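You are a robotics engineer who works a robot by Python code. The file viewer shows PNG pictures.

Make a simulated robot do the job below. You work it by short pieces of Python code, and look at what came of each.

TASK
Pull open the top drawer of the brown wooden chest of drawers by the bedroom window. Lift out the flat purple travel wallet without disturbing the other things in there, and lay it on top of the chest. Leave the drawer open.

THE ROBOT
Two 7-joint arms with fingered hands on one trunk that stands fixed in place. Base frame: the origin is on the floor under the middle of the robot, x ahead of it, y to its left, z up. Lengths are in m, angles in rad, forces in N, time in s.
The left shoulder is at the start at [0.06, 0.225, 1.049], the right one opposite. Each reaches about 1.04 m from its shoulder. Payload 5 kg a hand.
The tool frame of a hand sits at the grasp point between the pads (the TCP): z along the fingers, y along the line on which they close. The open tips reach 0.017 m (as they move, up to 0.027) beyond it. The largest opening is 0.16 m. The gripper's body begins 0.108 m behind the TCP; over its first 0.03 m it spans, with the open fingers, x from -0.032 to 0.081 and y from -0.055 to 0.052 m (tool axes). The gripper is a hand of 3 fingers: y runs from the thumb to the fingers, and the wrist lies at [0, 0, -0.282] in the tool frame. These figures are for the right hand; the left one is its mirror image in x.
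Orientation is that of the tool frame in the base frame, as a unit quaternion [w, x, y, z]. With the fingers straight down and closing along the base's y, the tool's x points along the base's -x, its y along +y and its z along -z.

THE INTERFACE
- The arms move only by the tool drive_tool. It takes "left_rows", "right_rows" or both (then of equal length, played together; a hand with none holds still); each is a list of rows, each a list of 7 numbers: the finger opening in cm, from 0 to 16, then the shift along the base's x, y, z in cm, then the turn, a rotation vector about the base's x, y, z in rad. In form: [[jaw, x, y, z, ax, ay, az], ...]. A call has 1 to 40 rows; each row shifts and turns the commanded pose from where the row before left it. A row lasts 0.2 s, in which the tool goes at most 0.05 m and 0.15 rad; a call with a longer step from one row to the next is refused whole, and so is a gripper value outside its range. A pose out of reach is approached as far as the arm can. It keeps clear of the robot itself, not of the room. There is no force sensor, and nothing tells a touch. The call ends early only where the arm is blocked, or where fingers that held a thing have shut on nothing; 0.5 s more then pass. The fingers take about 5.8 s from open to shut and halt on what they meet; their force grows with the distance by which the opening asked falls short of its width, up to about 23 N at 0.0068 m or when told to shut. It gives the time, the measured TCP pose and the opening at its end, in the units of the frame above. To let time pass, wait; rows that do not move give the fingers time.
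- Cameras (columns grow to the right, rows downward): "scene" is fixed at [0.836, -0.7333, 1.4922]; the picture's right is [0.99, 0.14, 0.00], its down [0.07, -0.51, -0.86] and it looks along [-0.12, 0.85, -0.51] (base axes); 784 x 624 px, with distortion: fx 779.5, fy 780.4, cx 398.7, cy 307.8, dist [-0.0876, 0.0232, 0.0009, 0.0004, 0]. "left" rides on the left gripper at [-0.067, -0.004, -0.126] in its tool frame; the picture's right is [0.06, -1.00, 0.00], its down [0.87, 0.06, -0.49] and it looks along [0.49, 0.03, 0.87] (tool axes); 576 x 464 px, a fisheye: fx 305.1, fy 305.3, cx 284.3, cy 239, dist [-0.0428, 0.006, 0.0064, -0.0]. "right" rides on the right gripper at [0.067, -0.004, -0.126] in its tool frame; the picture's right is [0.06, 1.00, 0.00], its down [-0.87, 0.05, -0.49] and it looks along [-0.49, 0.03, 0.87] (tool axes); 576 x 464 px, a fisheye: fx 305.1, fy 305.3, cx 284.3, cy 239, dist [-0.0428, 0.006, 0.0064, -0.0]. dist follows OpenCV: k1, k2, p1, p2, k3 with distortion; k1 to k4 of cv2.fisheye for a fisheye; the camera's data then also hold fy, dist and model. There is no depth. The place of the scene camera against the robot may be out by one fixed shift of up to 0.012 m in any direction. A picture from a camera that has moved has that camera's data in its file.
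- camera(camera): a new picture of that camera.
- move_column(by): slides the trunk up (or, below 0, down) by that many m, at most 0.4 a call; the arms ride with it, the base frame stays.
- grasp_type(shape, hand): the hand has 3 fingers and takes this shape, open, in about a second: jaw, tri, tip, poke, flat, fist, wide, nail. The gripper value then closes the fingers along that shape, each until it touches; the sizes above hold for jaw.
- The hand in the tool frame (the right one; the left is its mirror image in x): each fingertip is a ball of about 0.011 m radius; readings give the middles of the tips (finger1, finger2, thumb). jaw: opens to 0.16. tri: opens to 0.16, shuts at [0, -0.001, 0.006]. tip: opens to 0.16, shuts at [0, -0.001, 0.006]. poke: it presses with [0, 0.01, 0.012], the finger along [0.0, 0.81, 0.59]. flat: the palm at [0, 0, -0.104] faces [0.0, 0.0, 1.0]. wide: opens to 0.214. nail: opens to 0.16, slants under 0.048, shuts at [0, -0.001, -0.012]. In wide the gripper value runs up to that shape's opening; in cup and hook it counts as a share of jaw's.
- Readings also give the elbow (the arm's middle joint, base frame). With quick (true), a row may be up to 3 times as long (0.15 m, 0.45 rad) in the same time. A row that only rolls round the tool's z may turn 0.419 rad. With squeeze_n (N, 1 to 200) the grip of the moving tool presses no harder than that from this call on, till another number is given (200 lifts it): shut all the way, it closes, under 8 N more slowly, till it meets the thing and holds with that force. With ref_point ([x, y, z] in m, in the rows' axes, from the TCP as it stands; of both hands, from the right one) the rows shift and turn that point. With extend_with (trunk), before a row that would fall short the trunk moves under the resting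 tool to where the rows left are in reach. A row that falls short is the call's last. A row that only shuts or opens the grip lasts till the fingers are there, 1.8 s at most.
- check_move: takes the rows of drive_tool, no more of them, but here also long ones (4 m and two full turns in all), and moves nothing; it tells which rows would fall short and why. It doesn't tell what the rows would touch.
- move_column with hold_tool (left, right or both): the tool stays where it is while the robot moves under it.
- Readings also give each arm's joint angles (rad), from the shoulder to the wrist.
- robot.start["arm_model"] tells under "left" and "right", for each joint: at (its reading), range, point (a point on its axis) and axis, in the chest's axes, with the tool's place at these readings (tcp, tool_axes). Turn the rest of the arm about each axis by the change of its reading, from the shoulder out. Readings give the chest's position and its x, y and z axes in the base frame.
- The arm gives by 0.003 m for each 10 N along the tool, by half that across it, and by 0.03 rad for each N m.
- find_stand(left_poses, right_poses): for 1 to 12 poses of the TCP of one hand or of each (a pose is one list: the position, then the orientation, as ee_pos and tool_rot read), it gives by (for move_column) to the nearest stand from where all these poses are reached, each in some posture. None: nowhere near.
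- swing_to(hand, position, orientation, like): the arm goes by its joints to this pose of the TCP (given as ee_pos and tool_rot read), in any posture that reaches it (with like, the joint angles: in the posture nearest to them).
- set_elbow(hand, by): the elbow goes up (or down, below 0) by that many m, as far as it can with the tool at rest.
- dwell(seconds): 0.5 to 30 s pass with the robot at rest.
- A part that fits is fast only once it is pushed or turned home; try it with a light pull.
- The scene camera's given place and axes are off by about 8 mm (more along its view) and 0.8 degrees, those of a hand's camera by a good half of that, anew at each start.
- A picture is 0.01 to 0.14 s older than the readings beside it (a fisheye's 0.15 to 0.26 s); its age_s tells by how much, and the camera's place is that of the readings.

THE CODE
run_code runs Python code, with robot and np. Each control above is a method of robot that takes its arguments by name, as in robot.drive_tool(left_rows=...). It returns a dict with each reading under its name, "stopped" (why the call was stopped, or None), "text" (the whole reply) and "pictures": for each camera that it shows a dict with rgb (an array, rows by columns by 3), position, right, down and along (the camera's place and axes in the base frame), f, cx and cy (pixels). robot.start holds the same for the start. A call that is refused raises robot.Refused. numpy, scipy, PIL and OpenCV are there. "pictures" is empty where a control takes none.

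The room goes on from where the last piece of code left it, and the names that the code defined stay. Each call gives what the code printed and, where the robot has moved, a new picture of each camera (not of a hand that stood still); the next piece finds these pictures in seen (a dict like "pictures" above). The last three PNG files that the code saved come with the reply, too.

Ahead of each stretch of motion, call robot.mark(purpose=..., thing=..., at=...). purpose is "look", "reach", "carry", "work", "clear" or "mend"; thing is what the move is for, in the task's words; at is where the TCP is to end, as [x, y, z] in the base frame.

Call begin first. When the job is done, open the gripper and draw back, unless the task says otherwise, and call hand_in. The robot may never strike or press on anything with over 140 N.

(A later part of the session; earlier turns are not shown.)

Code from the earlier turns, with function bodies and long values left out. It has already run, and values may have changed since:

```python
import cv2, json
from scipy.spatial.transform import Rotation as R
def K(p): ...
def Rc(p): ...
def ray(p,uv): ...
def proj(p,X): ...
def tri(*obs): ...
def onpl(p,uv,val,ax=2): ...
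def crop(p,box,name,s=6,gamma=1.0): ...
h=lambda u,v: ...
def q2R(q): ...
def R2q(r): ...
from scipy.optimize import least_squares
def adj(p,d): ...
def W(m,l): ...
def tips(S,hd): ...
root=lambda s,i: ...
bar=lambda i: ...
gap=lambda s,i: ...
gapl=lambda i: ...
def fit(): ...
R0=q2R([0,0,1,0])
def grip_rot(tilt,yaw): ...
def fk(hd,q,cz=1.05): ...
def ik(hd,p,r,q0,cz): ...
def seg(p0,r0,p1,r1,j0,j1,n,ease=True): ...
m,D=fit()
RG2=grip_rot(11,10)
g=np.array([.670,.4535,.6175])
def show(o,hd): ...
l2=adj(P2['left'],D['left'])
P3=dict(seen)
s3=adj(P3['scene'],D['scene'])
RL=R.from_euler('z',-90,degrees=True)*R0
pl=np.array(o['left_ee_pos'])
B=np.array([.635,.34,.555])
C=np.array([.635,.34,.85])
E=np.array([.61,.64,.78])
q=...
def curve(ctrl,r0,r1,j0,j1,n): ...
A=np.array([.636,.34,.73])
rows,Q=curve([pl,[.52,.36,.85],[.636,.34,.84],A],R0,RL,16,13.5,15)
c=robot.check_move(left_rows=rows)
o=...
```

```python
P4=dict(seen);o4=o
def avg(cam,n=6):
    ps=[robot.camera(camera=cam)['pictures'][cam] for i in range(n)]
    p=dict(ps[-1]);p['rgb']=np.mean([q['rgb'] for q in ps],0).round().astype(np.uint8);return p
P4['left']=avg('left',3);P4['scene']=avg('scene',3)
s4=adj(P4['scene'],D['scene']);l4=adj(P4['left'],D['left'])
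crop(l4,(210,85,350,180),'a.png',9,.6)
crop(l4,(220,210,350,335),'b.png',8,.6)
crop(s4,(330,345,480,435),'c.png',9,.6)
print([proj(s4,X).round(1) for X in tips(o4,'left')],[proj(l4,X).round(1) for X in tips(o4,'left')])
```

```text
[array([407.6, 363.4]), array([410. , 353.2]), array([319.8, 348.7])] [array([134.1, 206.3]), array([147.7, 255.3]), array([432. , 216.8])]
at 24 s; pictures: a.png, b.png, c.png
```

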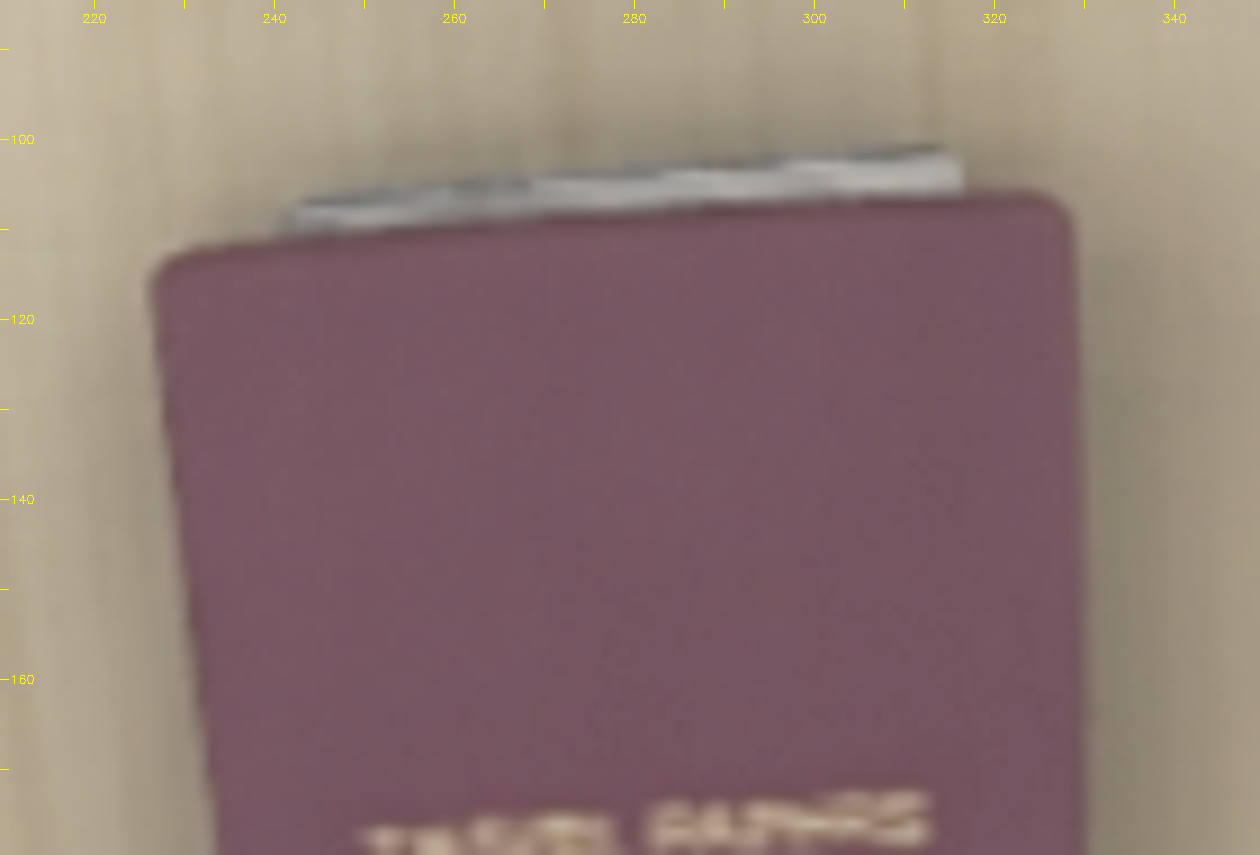

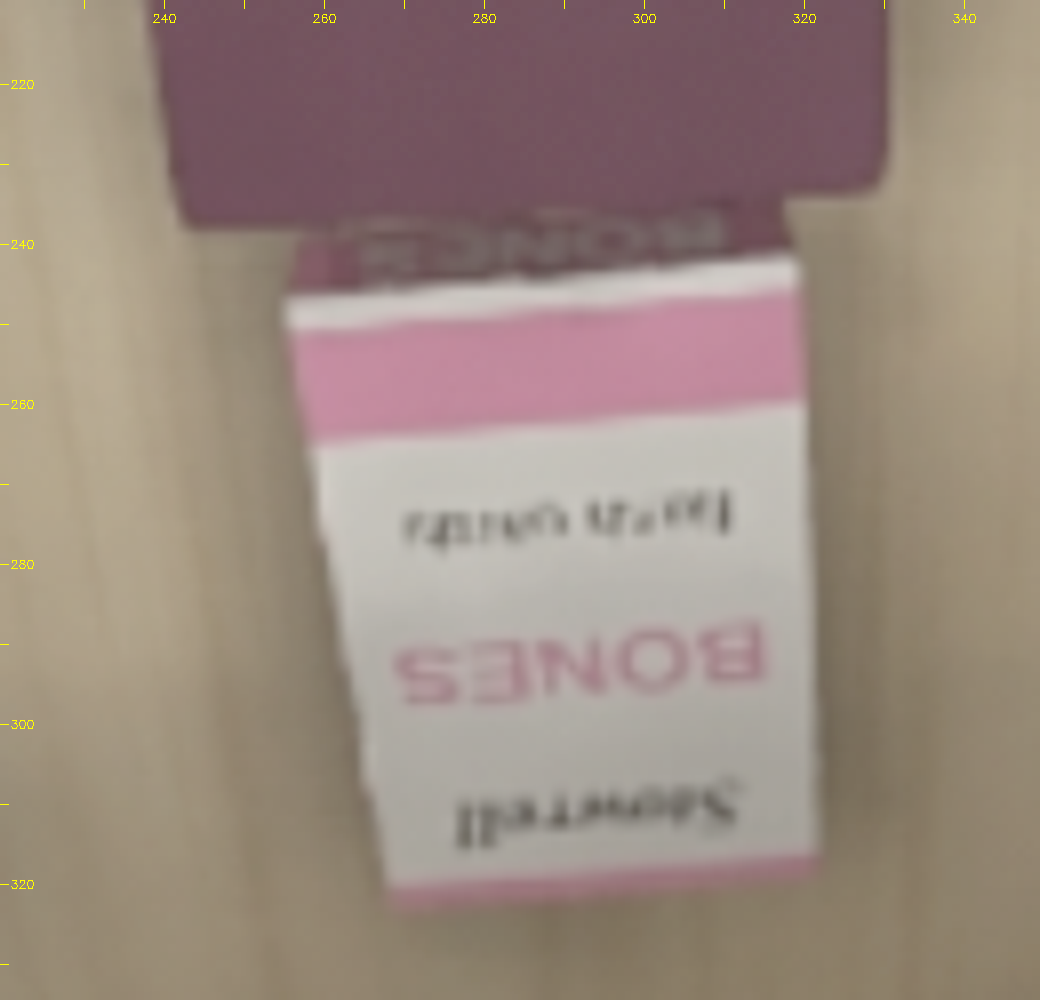

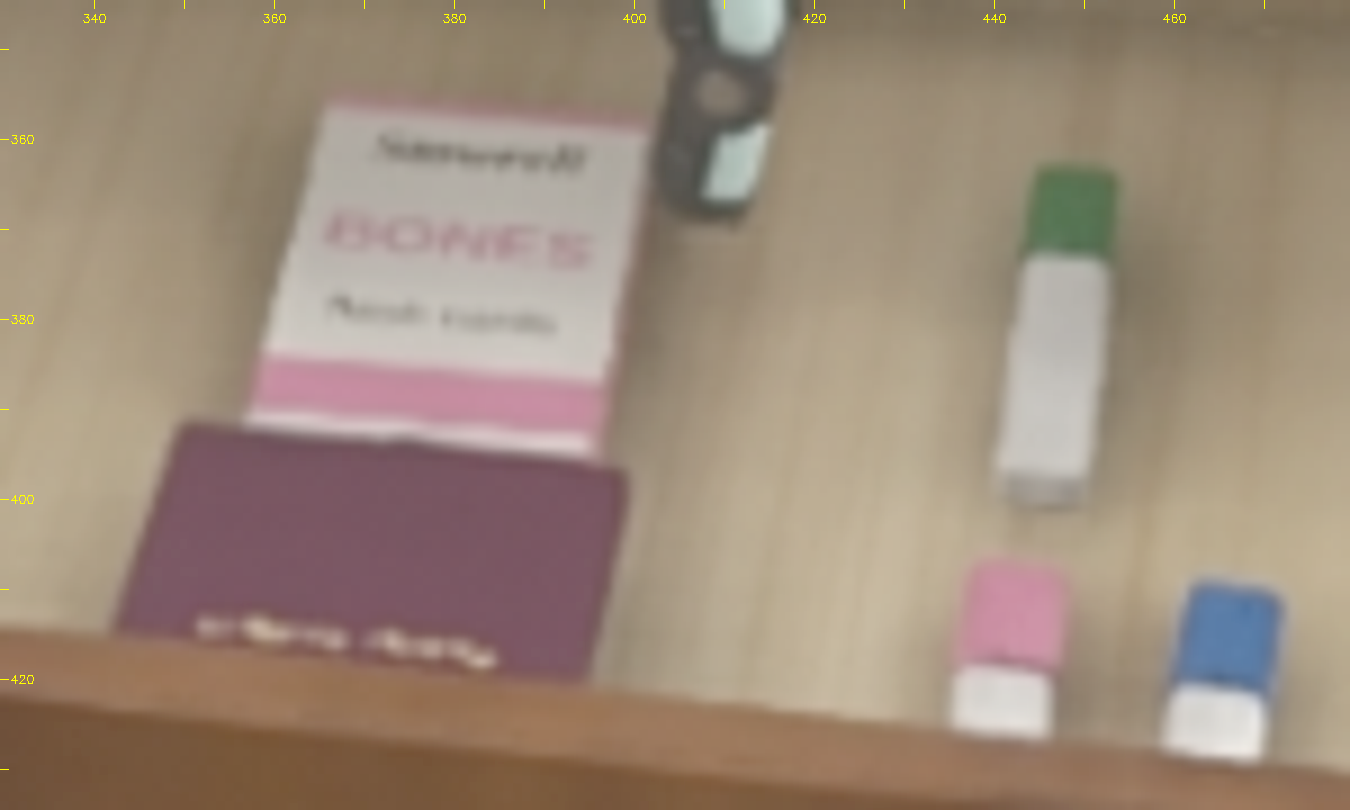

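```python
for nm,a,b in [('w far -x',(349.5,391.2),(330.5,234)),('w far +x',(399.7,396.7),(241.5,238.7)),('text T',(351.3,413.8),(312.8,175.3)),('text S',(384.7,417.3),(249.8,180)),
 ('box pink -x',(359,384),(320.2,260)),('box pink +x',(396.3,387.2),(258.3,265)),('box far -x',(365.7,356.3),(322,316.3)),('box far+x',(401,359.3),(267.5,320.5)),('green pen',(448,372.8),(199,307.5)),('pink pen',(441.3,418.7),(173.5,213.5))]:
    print(nm,tri((s4,a),(l4,b)))
crop(l4,(380,0,576,300),'a.png',4,.7)
crop(l4,(0,0,230,340),'b.png',4,.7)
for z in (.555,.565,.575):
    c4=np.array([onpl(l4,uv,z) for uv in [(226,113),(328.7,105.7),(330.5,234),(241.5,238.7)]]);print(z,c4.tolist(),c4.mean(0))
    print([onpl(l4,uv,z-.012) for uv in [(241.5,107),(316.5,101)]])
```

```text
w far -x (array([0.5891, 0.4363, 0.5608]), [0.0005, 0.0005])
w far +x (array([0.688 , 0.435 , 0.5619]), [0.0008, 0.0008])
text T (array([0.6071, 0.3664, 0.5637]), [0.0011, 0.0011])
text S (array([0.6702, 0.3668, 0.5643]), [0.0014, 0.0014])
box pink -x (array([0.5996, 0.4787, 0.5478]), [0.0003, 0.0003])
box pink +x (array([0.6749, 0.48  , 0.5489]), [0.0007, 0.0007])
box far -x (array([0.5963, 0.5721, 0.5498]), [0.0004, 0.0004])
box far+x (array([0.6717, 0.5699, 0.5536]), [0.0012, 0.0012])
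green pen (array([0.7708, 0.5554, 0.5408]), [0.0001, 0.0001])
pink pen (array([0.7714, 0.4077, 0.5406]), [0.0, 0.0])
0.555 [[0.6898, 0.2976, 0.555], [0.5892, 0.2971, 0.555], [0.5888, 0.4396, 0.555], [0.69, 0.4393, 0.555]] [0.63945 0.3684  0.555  ]
[array([0.6756, 0.2941, 0.543 ]), array([0.5997, 0.2928, 0.543 ])]
0.565 [[0.6879, 0.2968, 0.565], [0.5907, 0.2963, 0.565], [0.5902, 0.4341, 0.565], [0.6881, 0.4338, 0.565]] [0.639225 0.36525  0.565   ]
[array([0.6742, 0.2934, 0.553 ]), array([0.6008, 0.2922, 0.553 ])]
0.575 [[0.686, 0.296, 0.575], [0.5921, 0.2955, 0.575], [0.5917, 0.4286, 0.575], [0.6862, 0.4283, 0.575]] [0.639  0.3621 0.575 ]
[array([0.6728, 0.2928, 0.563 ]), array([0.6018, 0.2916, 0.563 ])]
at 24 s; pictures: a.png, b.png
```

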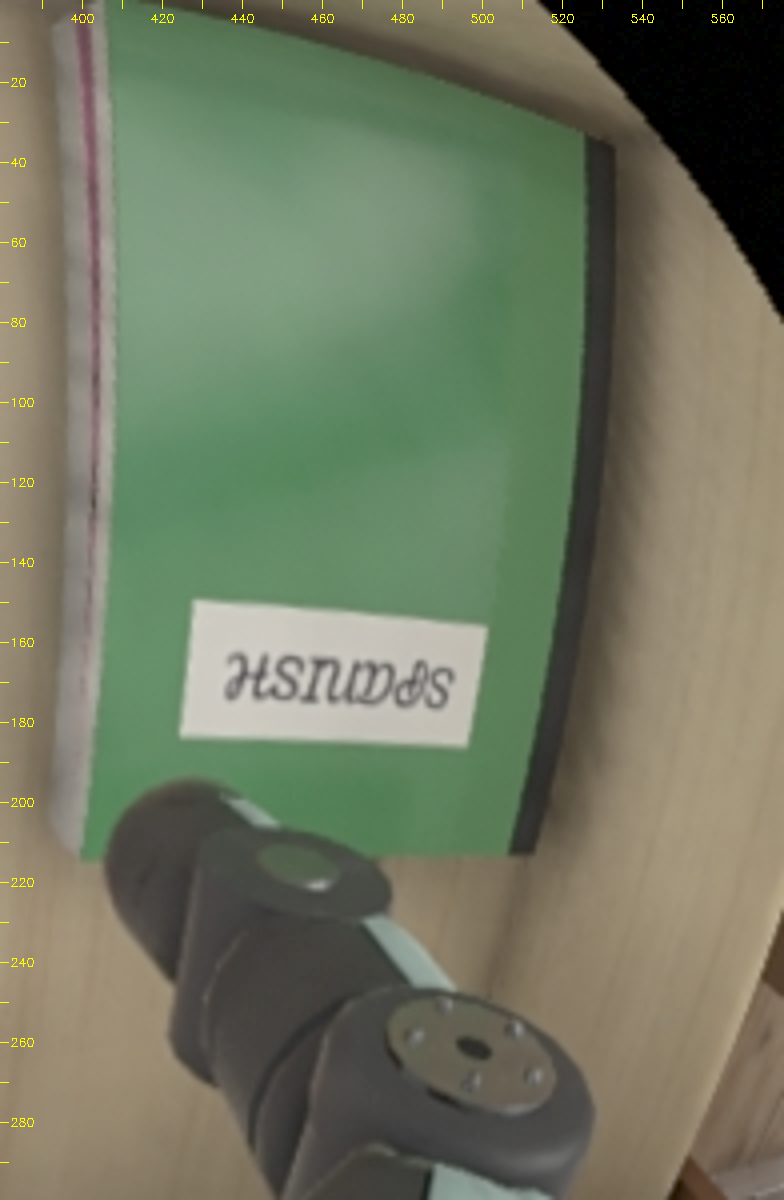

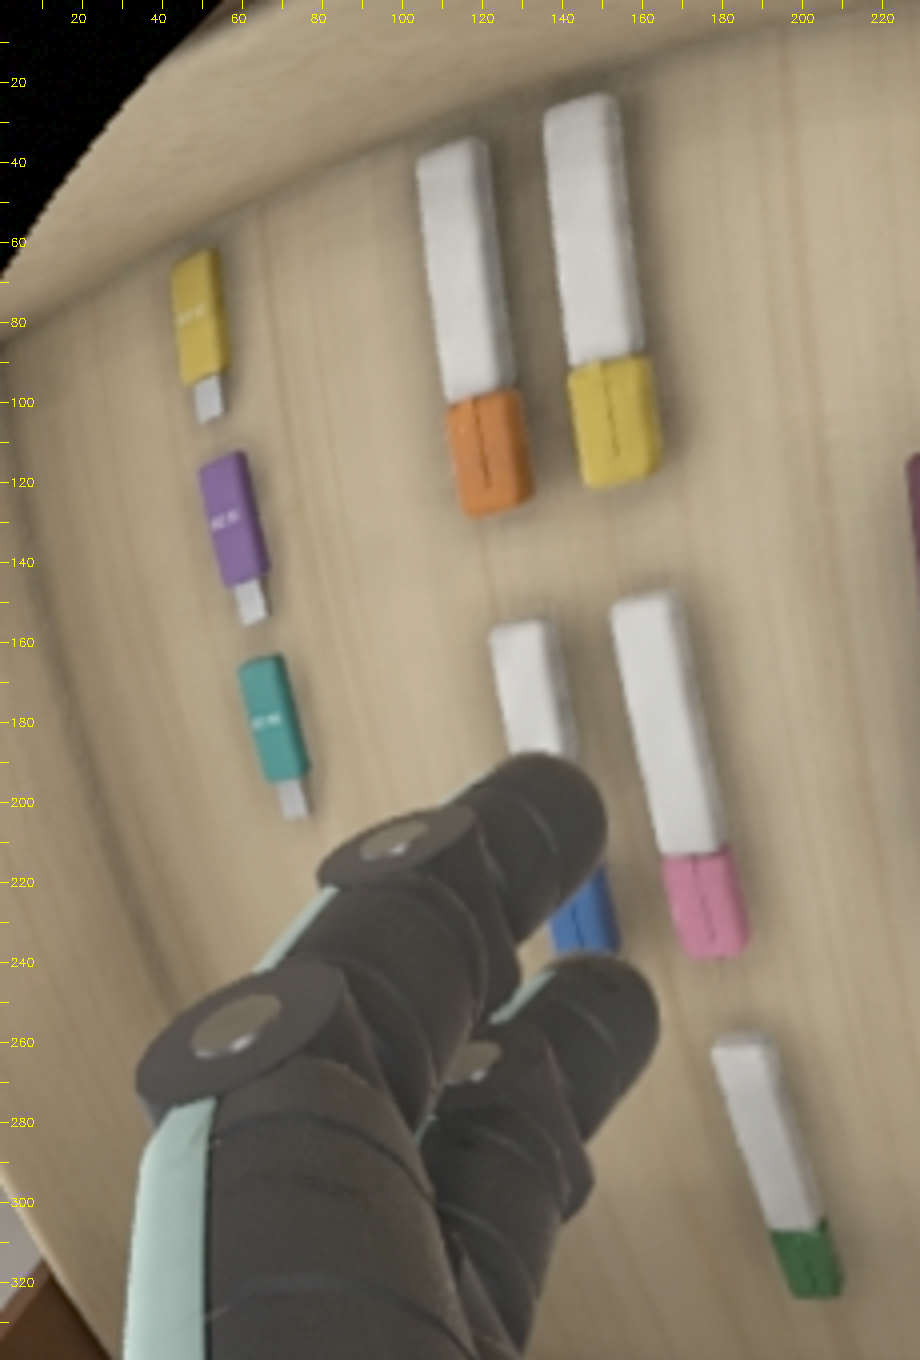

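```python
B1=np.array([.639,.366,.615])
robot.mark(purpose="reach",thing="purple travel wallet",at=[0.639,0.366,0.557])
rows=seg(A,RL,B1,RL,13.5,12.6,6)
o=robot.drive_tool(left_rows=rows);show(o,'left')
```

```text
None 25.3 {'left_ee_pos': [0.6399, 0.3663, 0.6146], 'left_tool_rot': [0.001, 0.707, 0.707, -0.001], 'left_gripper_width': 0.1257, 'left_shape': 'jaw', 'left_fingertips': [[-0.0152, 0.0722, 0.0073], [0.0139, 0.073, 0.0073], [-0.0002, -0.0751, 0.0043]], 'left_joint angles': [0.379, 0.763, 0.246, 1.541, -0.953, 1.049, -0.045], 'left_elbow': [0.3466, 0.4111, 1.092], "left joints allow a turn about the tool's z of": [2.967, -5.236]} [-0.0006, 0.0, 0.8792]
at 25 s; pictures: scene, left
```

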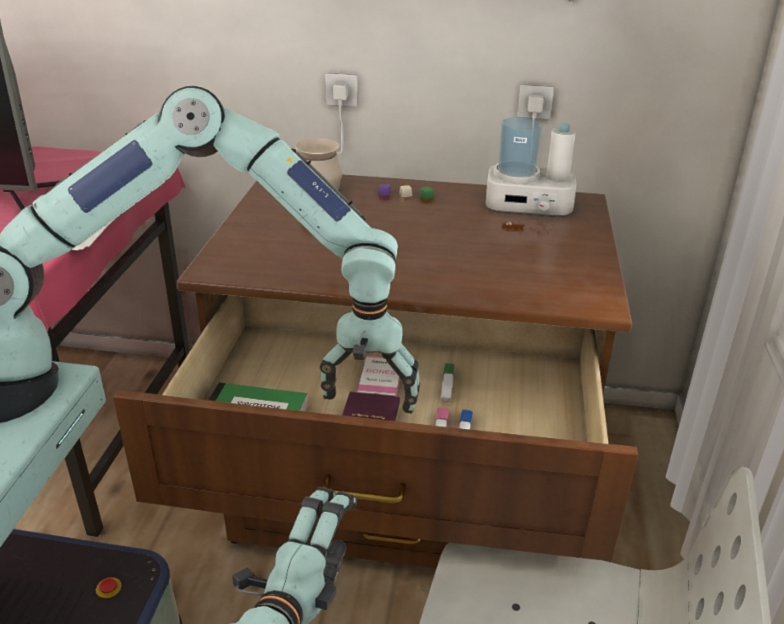

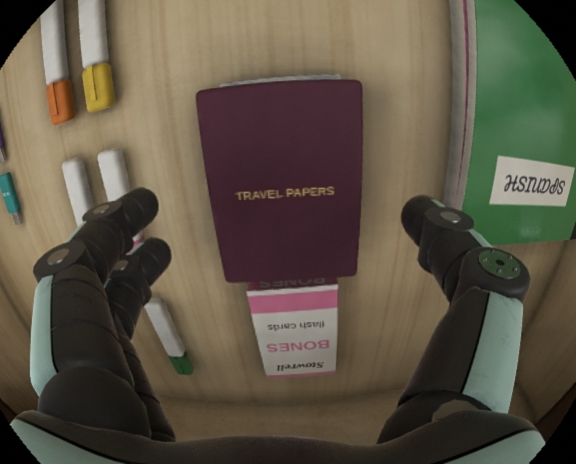

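```python
P5=dict(seen);P5['left']=avg('left',3);o5=o;l5=adj(P5['left'],D['left'])
def wmask(p,seed):
    a=cv2.GaussianBlur(p['rgb'],(3,3),0).astype(float)
    mk=((a[...,0]>a[...,1]*1.3)&(a[...,1]<78)&(a[...,2]>a[...,1]*.88)).astype(np.uint8)
    mk=cv2.morphologyEx(mk,cv2.MORPH_OPEN,np.ones((3,3),np.uint8))
    n,lab=cv2.connectedComponents(mk);return lab==lab[seed[1],seed[0]]
for p,rg in ((l4,range(125,225,5)),(l5,range(105,265,5))):
    mk=wmask(p,(285,150))
    for z in (.555,.562,.57):
        Ls=np.array([onpl(p,(np.where(mk[v])[0].min()-.5,v),z) for v in rg]);Rs=np.array([onpl(p,(np.where(mk[v])[0].max()+.5,v),z) for v in rg])
        print(z,Ls[:,0].mean().round(4),Rs[:,0].mean().round(4),(Ls[:,0].mean()-Rs[:,0].mean()).round(4),np.polyfit(Ls[:,1],Ls[:,0],1)[0].round(3),np.polyfit(Rs[:,1],Rs[:,0],1)[0].round(3))
def rect(p,z,xr,yr,res=.0005):
    xs=np.arange(*xr,res);ys=np.arange(*yr,res)[::-1];X,Y=np.meshgrid(xs,ys)
    c=(np.stack([X,Y,np.full_like(X,z)],-1)-p['position'])@Rc(p)
    r=np.hypot(c[...,0],c[...,1]);t=np.arctan2(r,c[...,2]);k=p['dist'];rd=t*(1+k[0]*t**2+k[1]*t**4+k[2]*t**6)
    return cv2.remap(p['rgb'],(p['cx']+p['f']*rd*c[...,0]/r).astype('f4'),(p['cy']+p['fy']*rd*c[...,1]/r).astype('f4'),cv2.INTER_CUBIC)
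def hp(a):
    a=a.astype('f4').mean(2);return cv2.GaussianBlur(a,(0,0),2)-cv2.GaussianBlur(a,(0,0),10)
for nm,boxes in [('floor',[((.70,.75),(.26,.5)),((.52,.58),(.26,.5))]),('text',[((.598,.68),(.35,.38))]),('box',[((.60,.67),(.47,.57))])]:
    out=[]
    for z in np.arange(.51,.58,.002):
        a=np.concatenate([hp(rect(l4,z,*b)).ravel() for b in boxes]);b_=np.concatenate([hp(rect(l5,z,*b)).ravel() for b in boxes])
        out.append((round(float(np.corrcoef(a,b_)[0,1]),3),round(float(z),3)))
    print(nm,sorted(out)[::-1][:4])
crop(l5,(180,55,380,135),'a.png',7,.6)
```

```text
0.555 0.6898 0.5889 0.1008 -0.005 0.002
0.562 0.6884 0.5899 0.0985 -0.005 0.002
0.57 0.6869 0.5911 0.0958 -0.005 0.002
0.555 0.689 0.5881 0.1009 -0.0 0.004
0.562 0.6869 0.5899 0.0971 -0.0 0.003
0.57 0.6846 0.5919 0.0927 -0.001 0.003
floor [(0.413, 0.514), (0.409, 0.512), (0.404, 0.516), (0.398, 0.51)]
text [(0.917, 0.57), (0.916, 0.568), (0.913, 0.572), (0.912, 0.566)]
box [(0.916, 0.546), (0.914, 0.548), (0.837, 0.55), (0.833, 0.544)]
at 25 s; pictures: a.png
```

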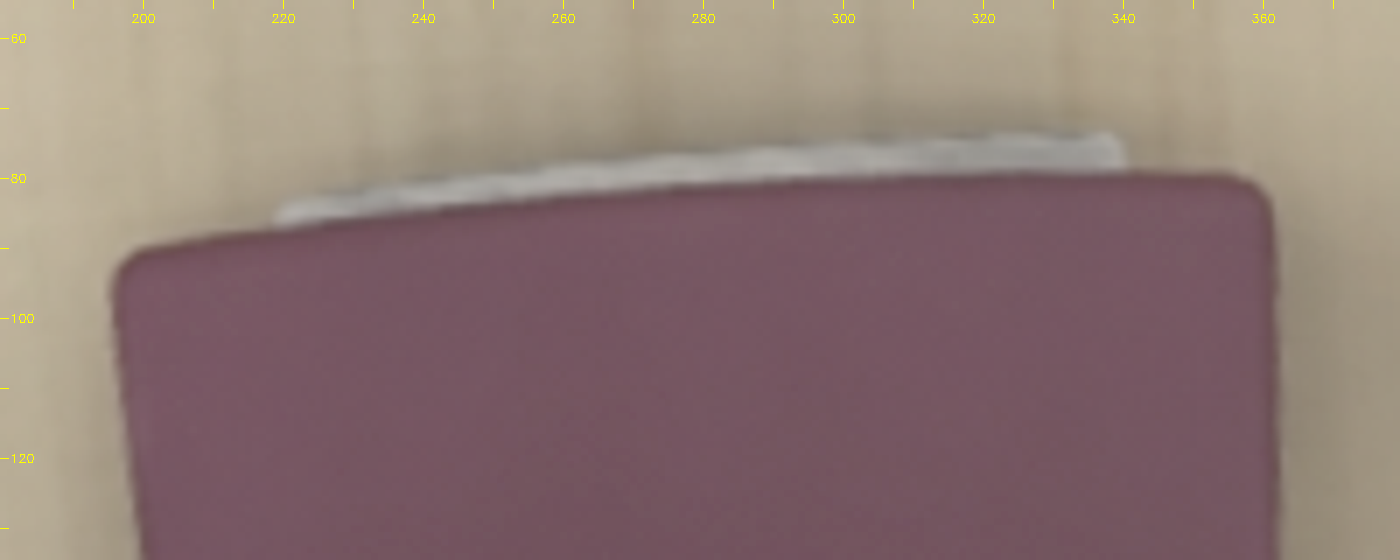

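```python
B=np.array([.639,.368,.558])
rows=seg(B1,RL,B,RL,12.6,11.8,6)+[[11.8,0,0,0,0,0,0],[8.8,0,0,0,0,0,0]]
o=robot.drive_tool(left_rows=rows,squeeze_n=12);show(o,'left');print(np.round(tips(o,'left'),4))
```

```text
None 28.3 {'left_ee_pos': [0.639, 0.3682, 0.5582], 'left_tool_rot': [0.001, 0.707, 0.707, 0.0], 'left_gripper_width': 0.0922, 'left_shape': 'jaw', 'left_fingertips': [[-0.0151, 0.0559, 0.0059], [0.0151, 0.0542, 0.006], [0.0001, -0.0627, 0.0054]], 'left_joint angles': [0.405, 0.852, 0.236, 1.536, -0.986, 0.953, 0.019], 'left_elbow': [0.3682, 0.4196, 1.0598], "left joints allow a turn about the tool's z of": [3.142, -4.887]} [-0.0005, 0.0, 0.8792]
[[0.6949 0.3531 0.5524]
 [0.6932 0.3833 0.5523]
 [0.5763 0.3683 0.5527]]
at 28 s; pictures: scene, left
```

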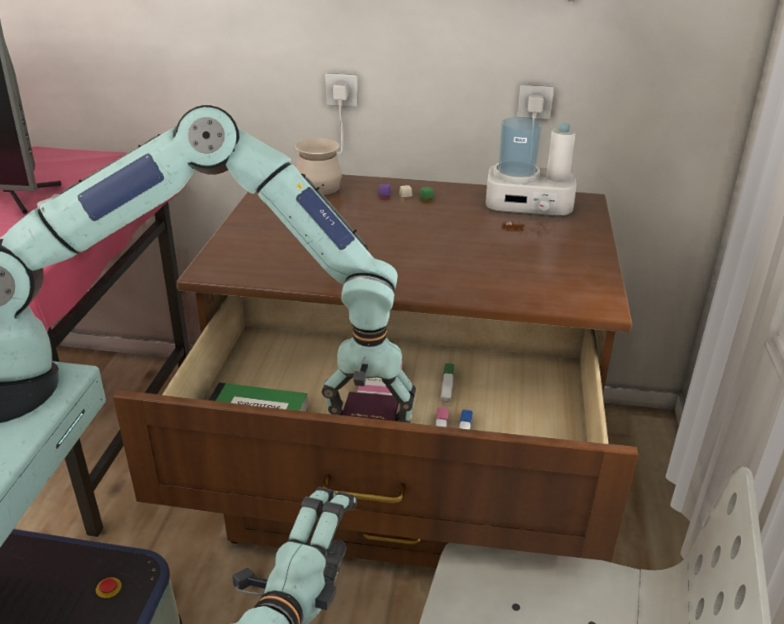

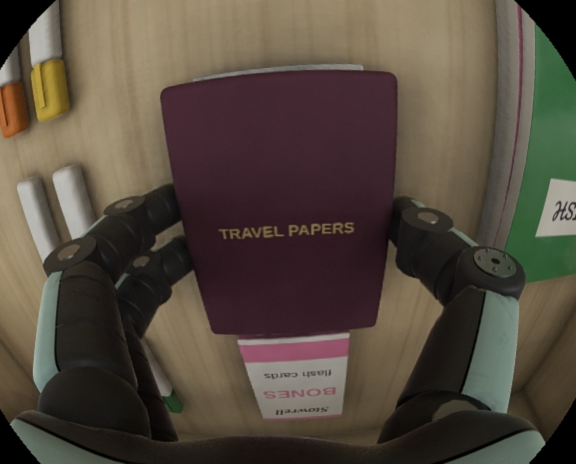

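```python
P6=dict(seen);l6=adj(P6['left'],D['left']);o6=o
def wfit(p,o):
    mk=wmask(p,(285,160));mk=cv2.morphologyEx(mk.astype('u1'),cv2.MORPH_CLOSE,np.ones((9,9),'u1'))
    c=max(cv2.findContours(mk,cv2.RETR_EXTERNAL,cv2.CHAIN_APPROX_NONE)[0],key=len)[::4,0].astype(float)
    ds=np.array([ray(p,uv)[1] for uv in c]);O=p['position']
    def f(x):
        r=R.from_rotvec(x[3:]);ol=r.inv().apply(O-x[:3]);dl=r.inv().apply(ds);X=ol+dl*(-ol[2]/dl[:,2:3])
        return np.maximum(abs(X[:,0])-.05,abs(X[:,1])-.07)*1000
    s=least_squares(f,np.r_[o['left_ee_pos'],0,0,0],loss='cauchy',f_scale=.5,x_scale=.01)
    return s.x.round(4),np.median(abs(s.fun)).round(2)
for p,oo in((l4,o4),(l5,o5),(l6,o6)):print(wfit(p,oo))
robot.mark(purpose="carry",thing="purple travel wallet",at=[0.62,0.63,0.774])
B2=B+[0,-.004,.06]
o=robot.drive_tool(left_rows=seg(B,RL,B2,RL,8.8,8.8,6));show(o,'left')
p=robot.camera(camera='left')['pictures']['left'];print(wfit(adj(p,D['left']),o))
```

```text
(array([ 6.480e-01,  3.435e-01,  8.573e-01,  1.870e-02, -3.000e-04,
        1.900e-03]), np.float64(0.0))
(array([ 0.6384,  0.369 ,  0.5558,  0.0123, -0.0066,  0.001 ]), np.float64(0.23))
(array([0.6384, 0.3673, 0.5596, 0.0095, 0.001 , 0.0009]), np.float64(0.23))
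None 29.9 {'left_ee_pos': [0.6404, 0.3641, 0.6184], 'left_tool_rot': [0.001, 0.707, 0.707, 0.0], 'left_gripper_width': 0.0921, 'left_shape': 'jaw', 'left_fingertips': [[-0.0151, 0.0559, 0.0059], [0.0151, 0.0542, 0.006], [0.0001, -0.0627, 0.0054]], 'left_joint angles': [0.379, 0.756, 0.251, 1.543, -0.955, 1.056, -0.045], 'left_elbow': [0.3453, 0.4124, 1.0945], "left joints allow a turn about the tool's z of": [2.967, -5.236]} [-0.0005, 0.0, 0.8792]
(array([ 0.6396,  0.3651,  0.6199,  0.0053, -0.0064,  0.0009]), np.float64(0.21))
at 30 s; pictures: scene, left
```

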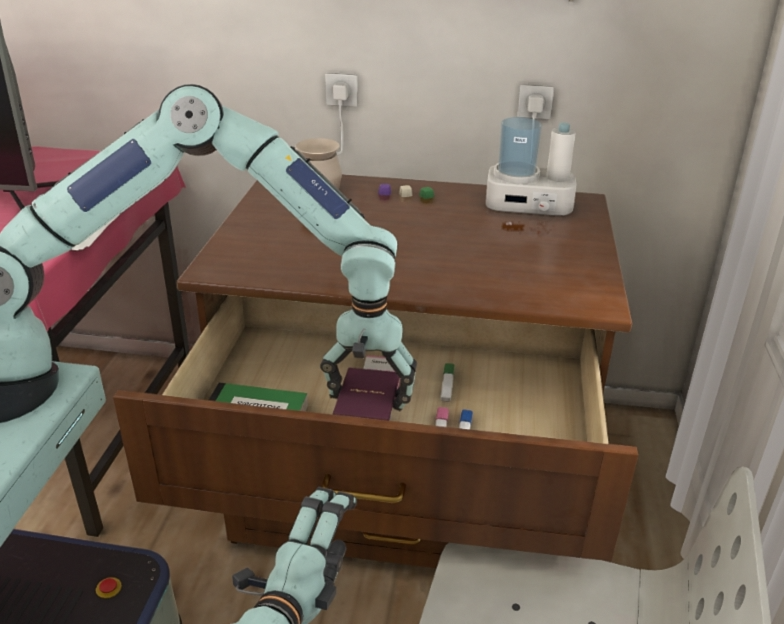

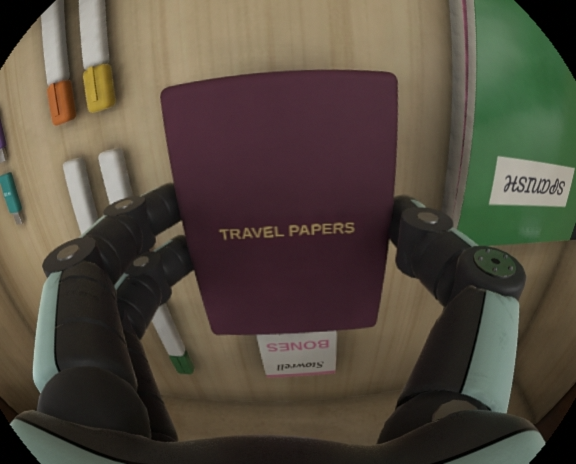

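```python
for z in (.757,.737):
    print([proj(l4,W(m,[x,-m['ov'],z])).round(1) for x in (-.08,-.03,.02)])
print([proj(l2,W(m,[x,-m['ov'],.757])).round(1) for x in (-.40,-.3,-.25)])
crop(l4,(200,360,380,440),'a.png',7,.6)
E0=np.array([.63,.62,.79])
rows,Q=curve([B2,[.639,.35,.80],[.639,.34,.91],[.635,.50,.86],[.63,.62,.87],E0],RL,RL,8.8,8.8,22)
print(Q.round(3));print(robot.check_move(left_rows=rows)['text'])
```

```text
[array([359. , 407.6]), array([285.8, 413.4]), array([213.9, 412.2])]
[array([354.9, 384.8]), array([285.6, 390. ]), array([217.5, 389.7])]
[array([229. , 246.9]), array([211., 127.]), array([204. ,  60.6])]
[[0.639 0.364 0.618]
 [0.639 0.363 0.629]
 [0.639 0.362 0.643]
 [0.639 0.361 0.66 ]
 [0.639 0.36  0.679]
 [0.639 0.359 0.701]
 [0.639 0.359 0.725]
 [0.639 0.36  0.751]
 [0.639 0.364 0.777]
 [0.638 0.373 0.804]
 [0.638 0.388 0.828]
 [0.637 0.41  0.846]
 [0.636 0.437 0.856]
 [0.635 0.465 0.861]
 [0.634 0.493 0.861]
 [0.634 0.52  0.859]
 [0.633 0.545 0.854]
 [0.632 0.568 0.848]
 [0.631 0.588 0.839]
 [0.631 0.604 0.827]
 [0.63  0.615 0.814]
 [0.63  0.619 0.801]
 [0.63  0.62  0.79 ]]
every row is in reach
left fingertips at the last pose, as now bent (base frame): [[0.686, 0.605, 0.784], [0.686, 0.635, 0.784], [0.568, 0.62, 0.785]]
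at 30 s; pictures: scene, a.png
```

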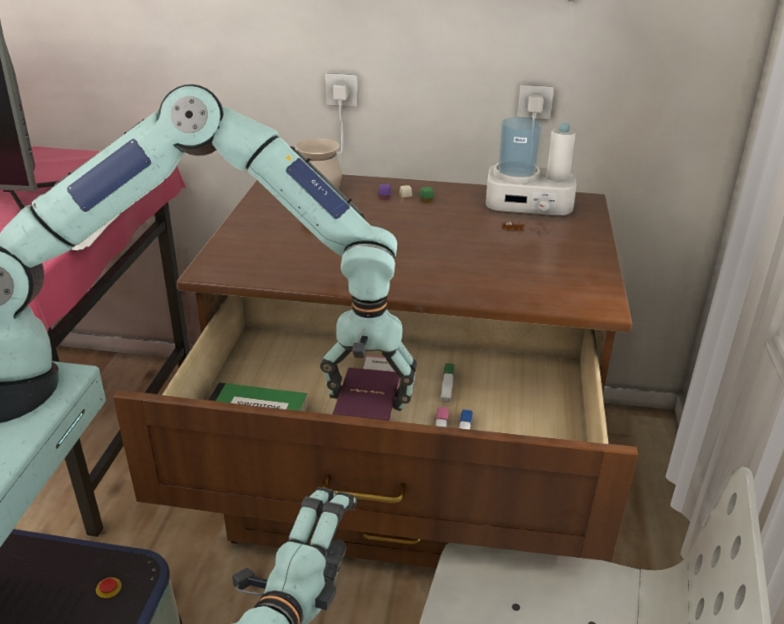

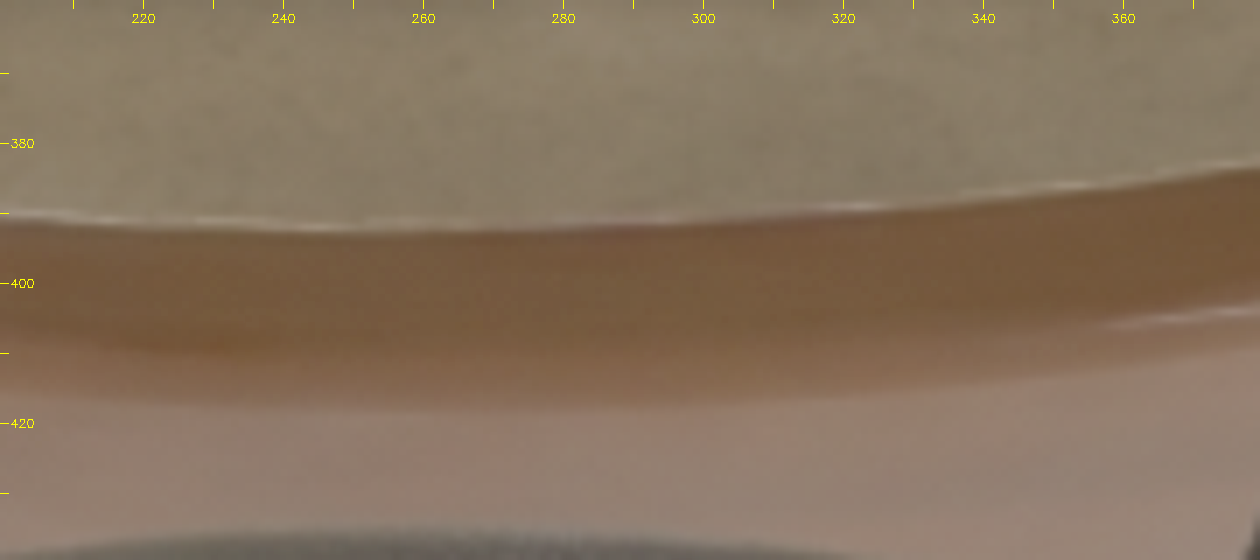

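```python
rows,Q=curve([B2,[.639,.35,.80],[.639,.34,.89],[.635,.50,.83],[.63,.62,.85],E0],RL,RL,8.8,8.8,20)
rows+=[[8.8,0,0,-.8,0,0,0],[8.8,0,0,-.5,0,0,0],[8.8,0,0,-.25,0,0,0]]
robot.mark(purpose="carry",thing="purple travel wallet",at=[0.63,0.62,0.7745])
o=robot.drive_tool(left_rows=rows);show(o,'left');print(np.round(tips(o,'left'),4))
p=robot.camera(camera='scene')['pictures']['scene'];crop(p,(330,200,450,290),'a.png',9,.7)
```

```text
None 34.8 {'left_ee_pos': [0.6307, 0.6215, 0.7774], 'left_tool_rot': [0.002, 0.707, 0.707, 0.003], 'left_gripper_width': 0.0914, 'left_shape': 'jaw', 'left_fingertips': [[-0.0153, 0.0538, 0.006], [0.015, 0.0544, 0.0059], [0.0001, -0.0627, 0.0054]], 'left_joint angles': [0.585, 0.724, 0.195, 0.883, -0.953, 1.669, -0.906], 'left_elbow': [0.3108, 0.4655, 1.0826], "left joints allow a turn about the tool's z of": [2.094, -5.236]} [-0.0008, -0.0002, 0.8789]
[[0.6845 0.6062 0.7718]
 [0.6851 0.6365 0.7719]
 [0.568  0.6216 0.7716]]
at 35 s; pictures: scene, left, a.png
```

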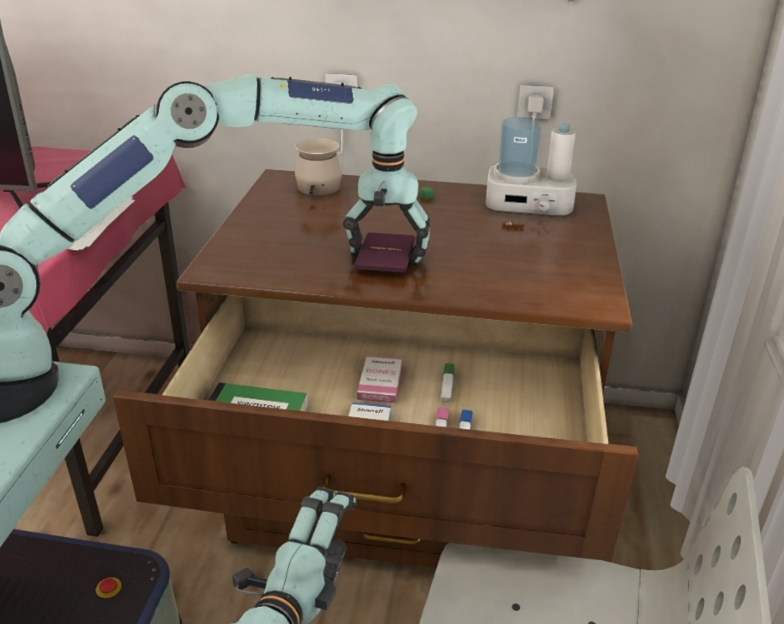

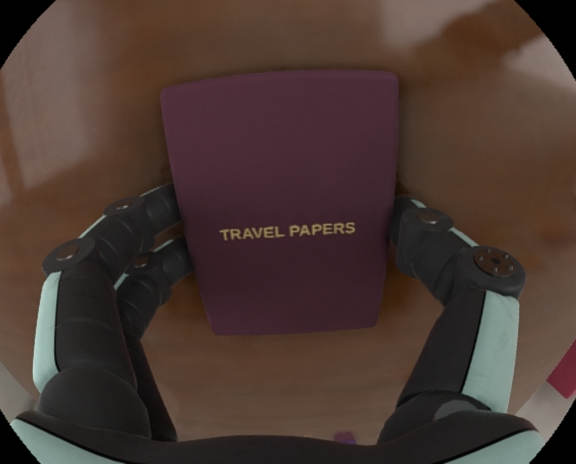

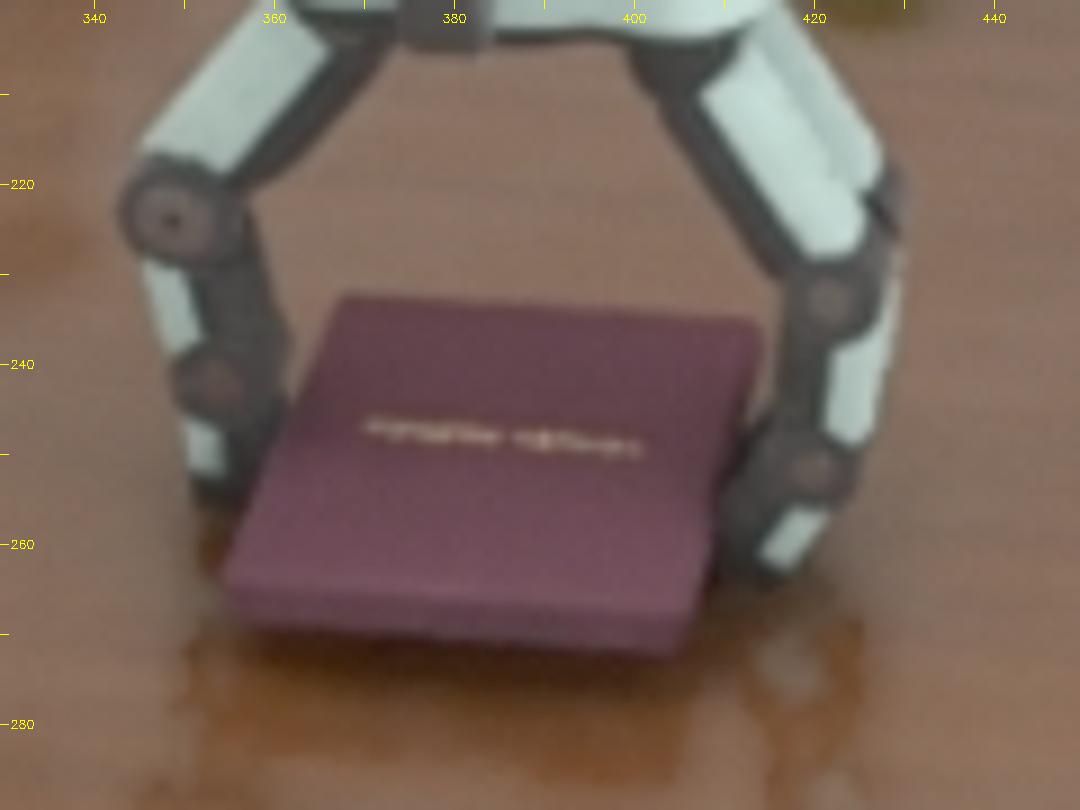

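```python
E=np.array([.63,.62,.7745]);F=np.array([.53,.47,.93])
robot.mark(purpose="clear",thing="purple travel wallet",at=F.tolist())
rows=[[j,0,0,dz,0,0,0] for j,dz in ((9.6,.1),(10.1,.1),(10.6,.1),(11.1,0),(11.6,0),(12.1,.1),(12.6,.2))]
r2,Q=curve([E+[0,0,.006],E+[0,0,.13],F],RL,RL,12.6,16,11)
c=robot.check_move(left_rows=rows+r2);print(c['text'])
if 'every row' in c['text']:
    o=robot.drive_tool(left_rows=rows+r2);show(o,'left')
p=robot.camera(camera='scene')['pictures']['scene'];crop(p,(330,200,450,290),'a.png',9,.7)
```

```text
every row is in reach
left fingertips at the last pose, as now bent (base frame): [[0.585, 0.455, 0.924], [0.585, 0.485, 0.924], [0.468, 0.47, 0.925]]
None 39.5 {'left_ee_pos': [0.5307, 0.47, 0.931], 'left_tool_rot': [-0.001, 0.707, 0.707, 0.001], 'left_gripper_width': 0.1593, 'left_shape': 'jaw', 'left_fingertips': [[-0.0149, 0.0904, 0.0059], [0.0154, 0.0912, 0.0057], [0.0004, -0.0927, 0.0049]], 'left_joint angles': [0.442, 0.234, 0.255, 1.412, -0.939, 1.733, -0.688], 'left_elbow': [0.1845, 0.4002, 1.2213], "left joints allow a turn about the tool's z of": [2.269, -3.665]} [-0.0004, 0.0001, 0.8793]
at 40 s; pictures: scene, left, a.png
```

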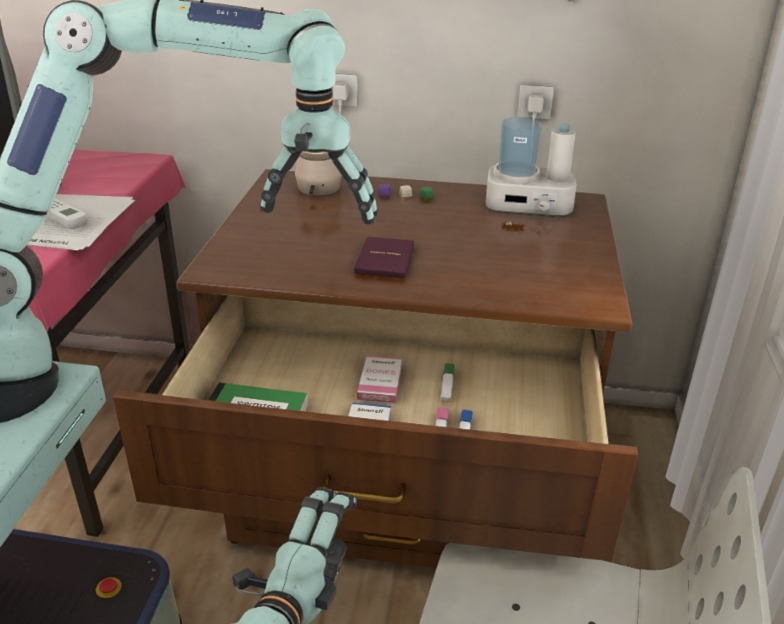

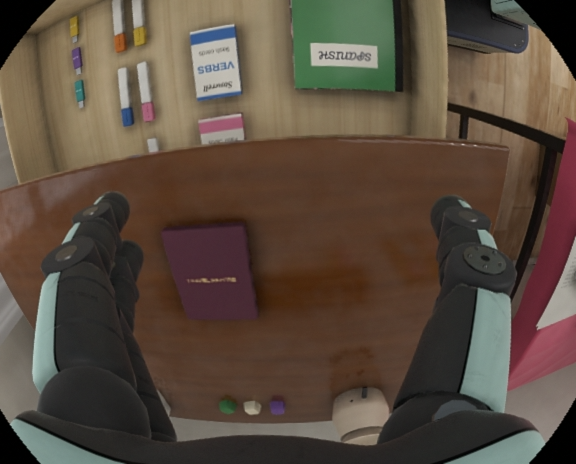

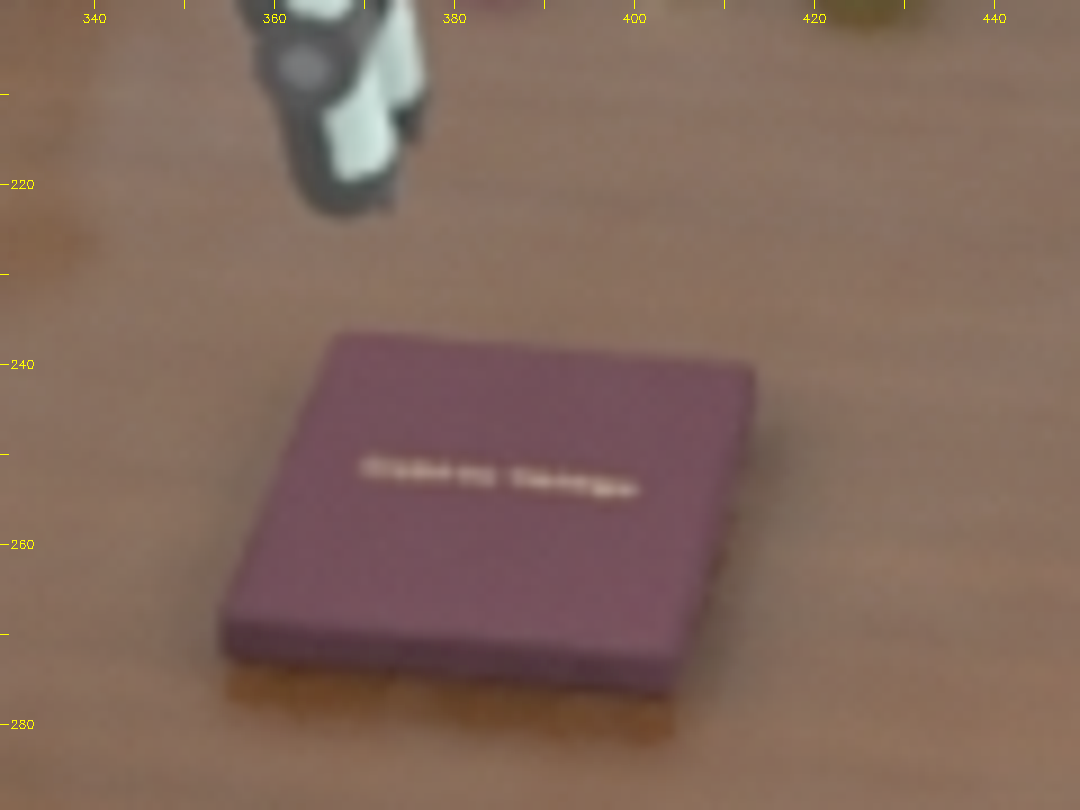

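Request:
hand_in()

```text
Handed in.
```

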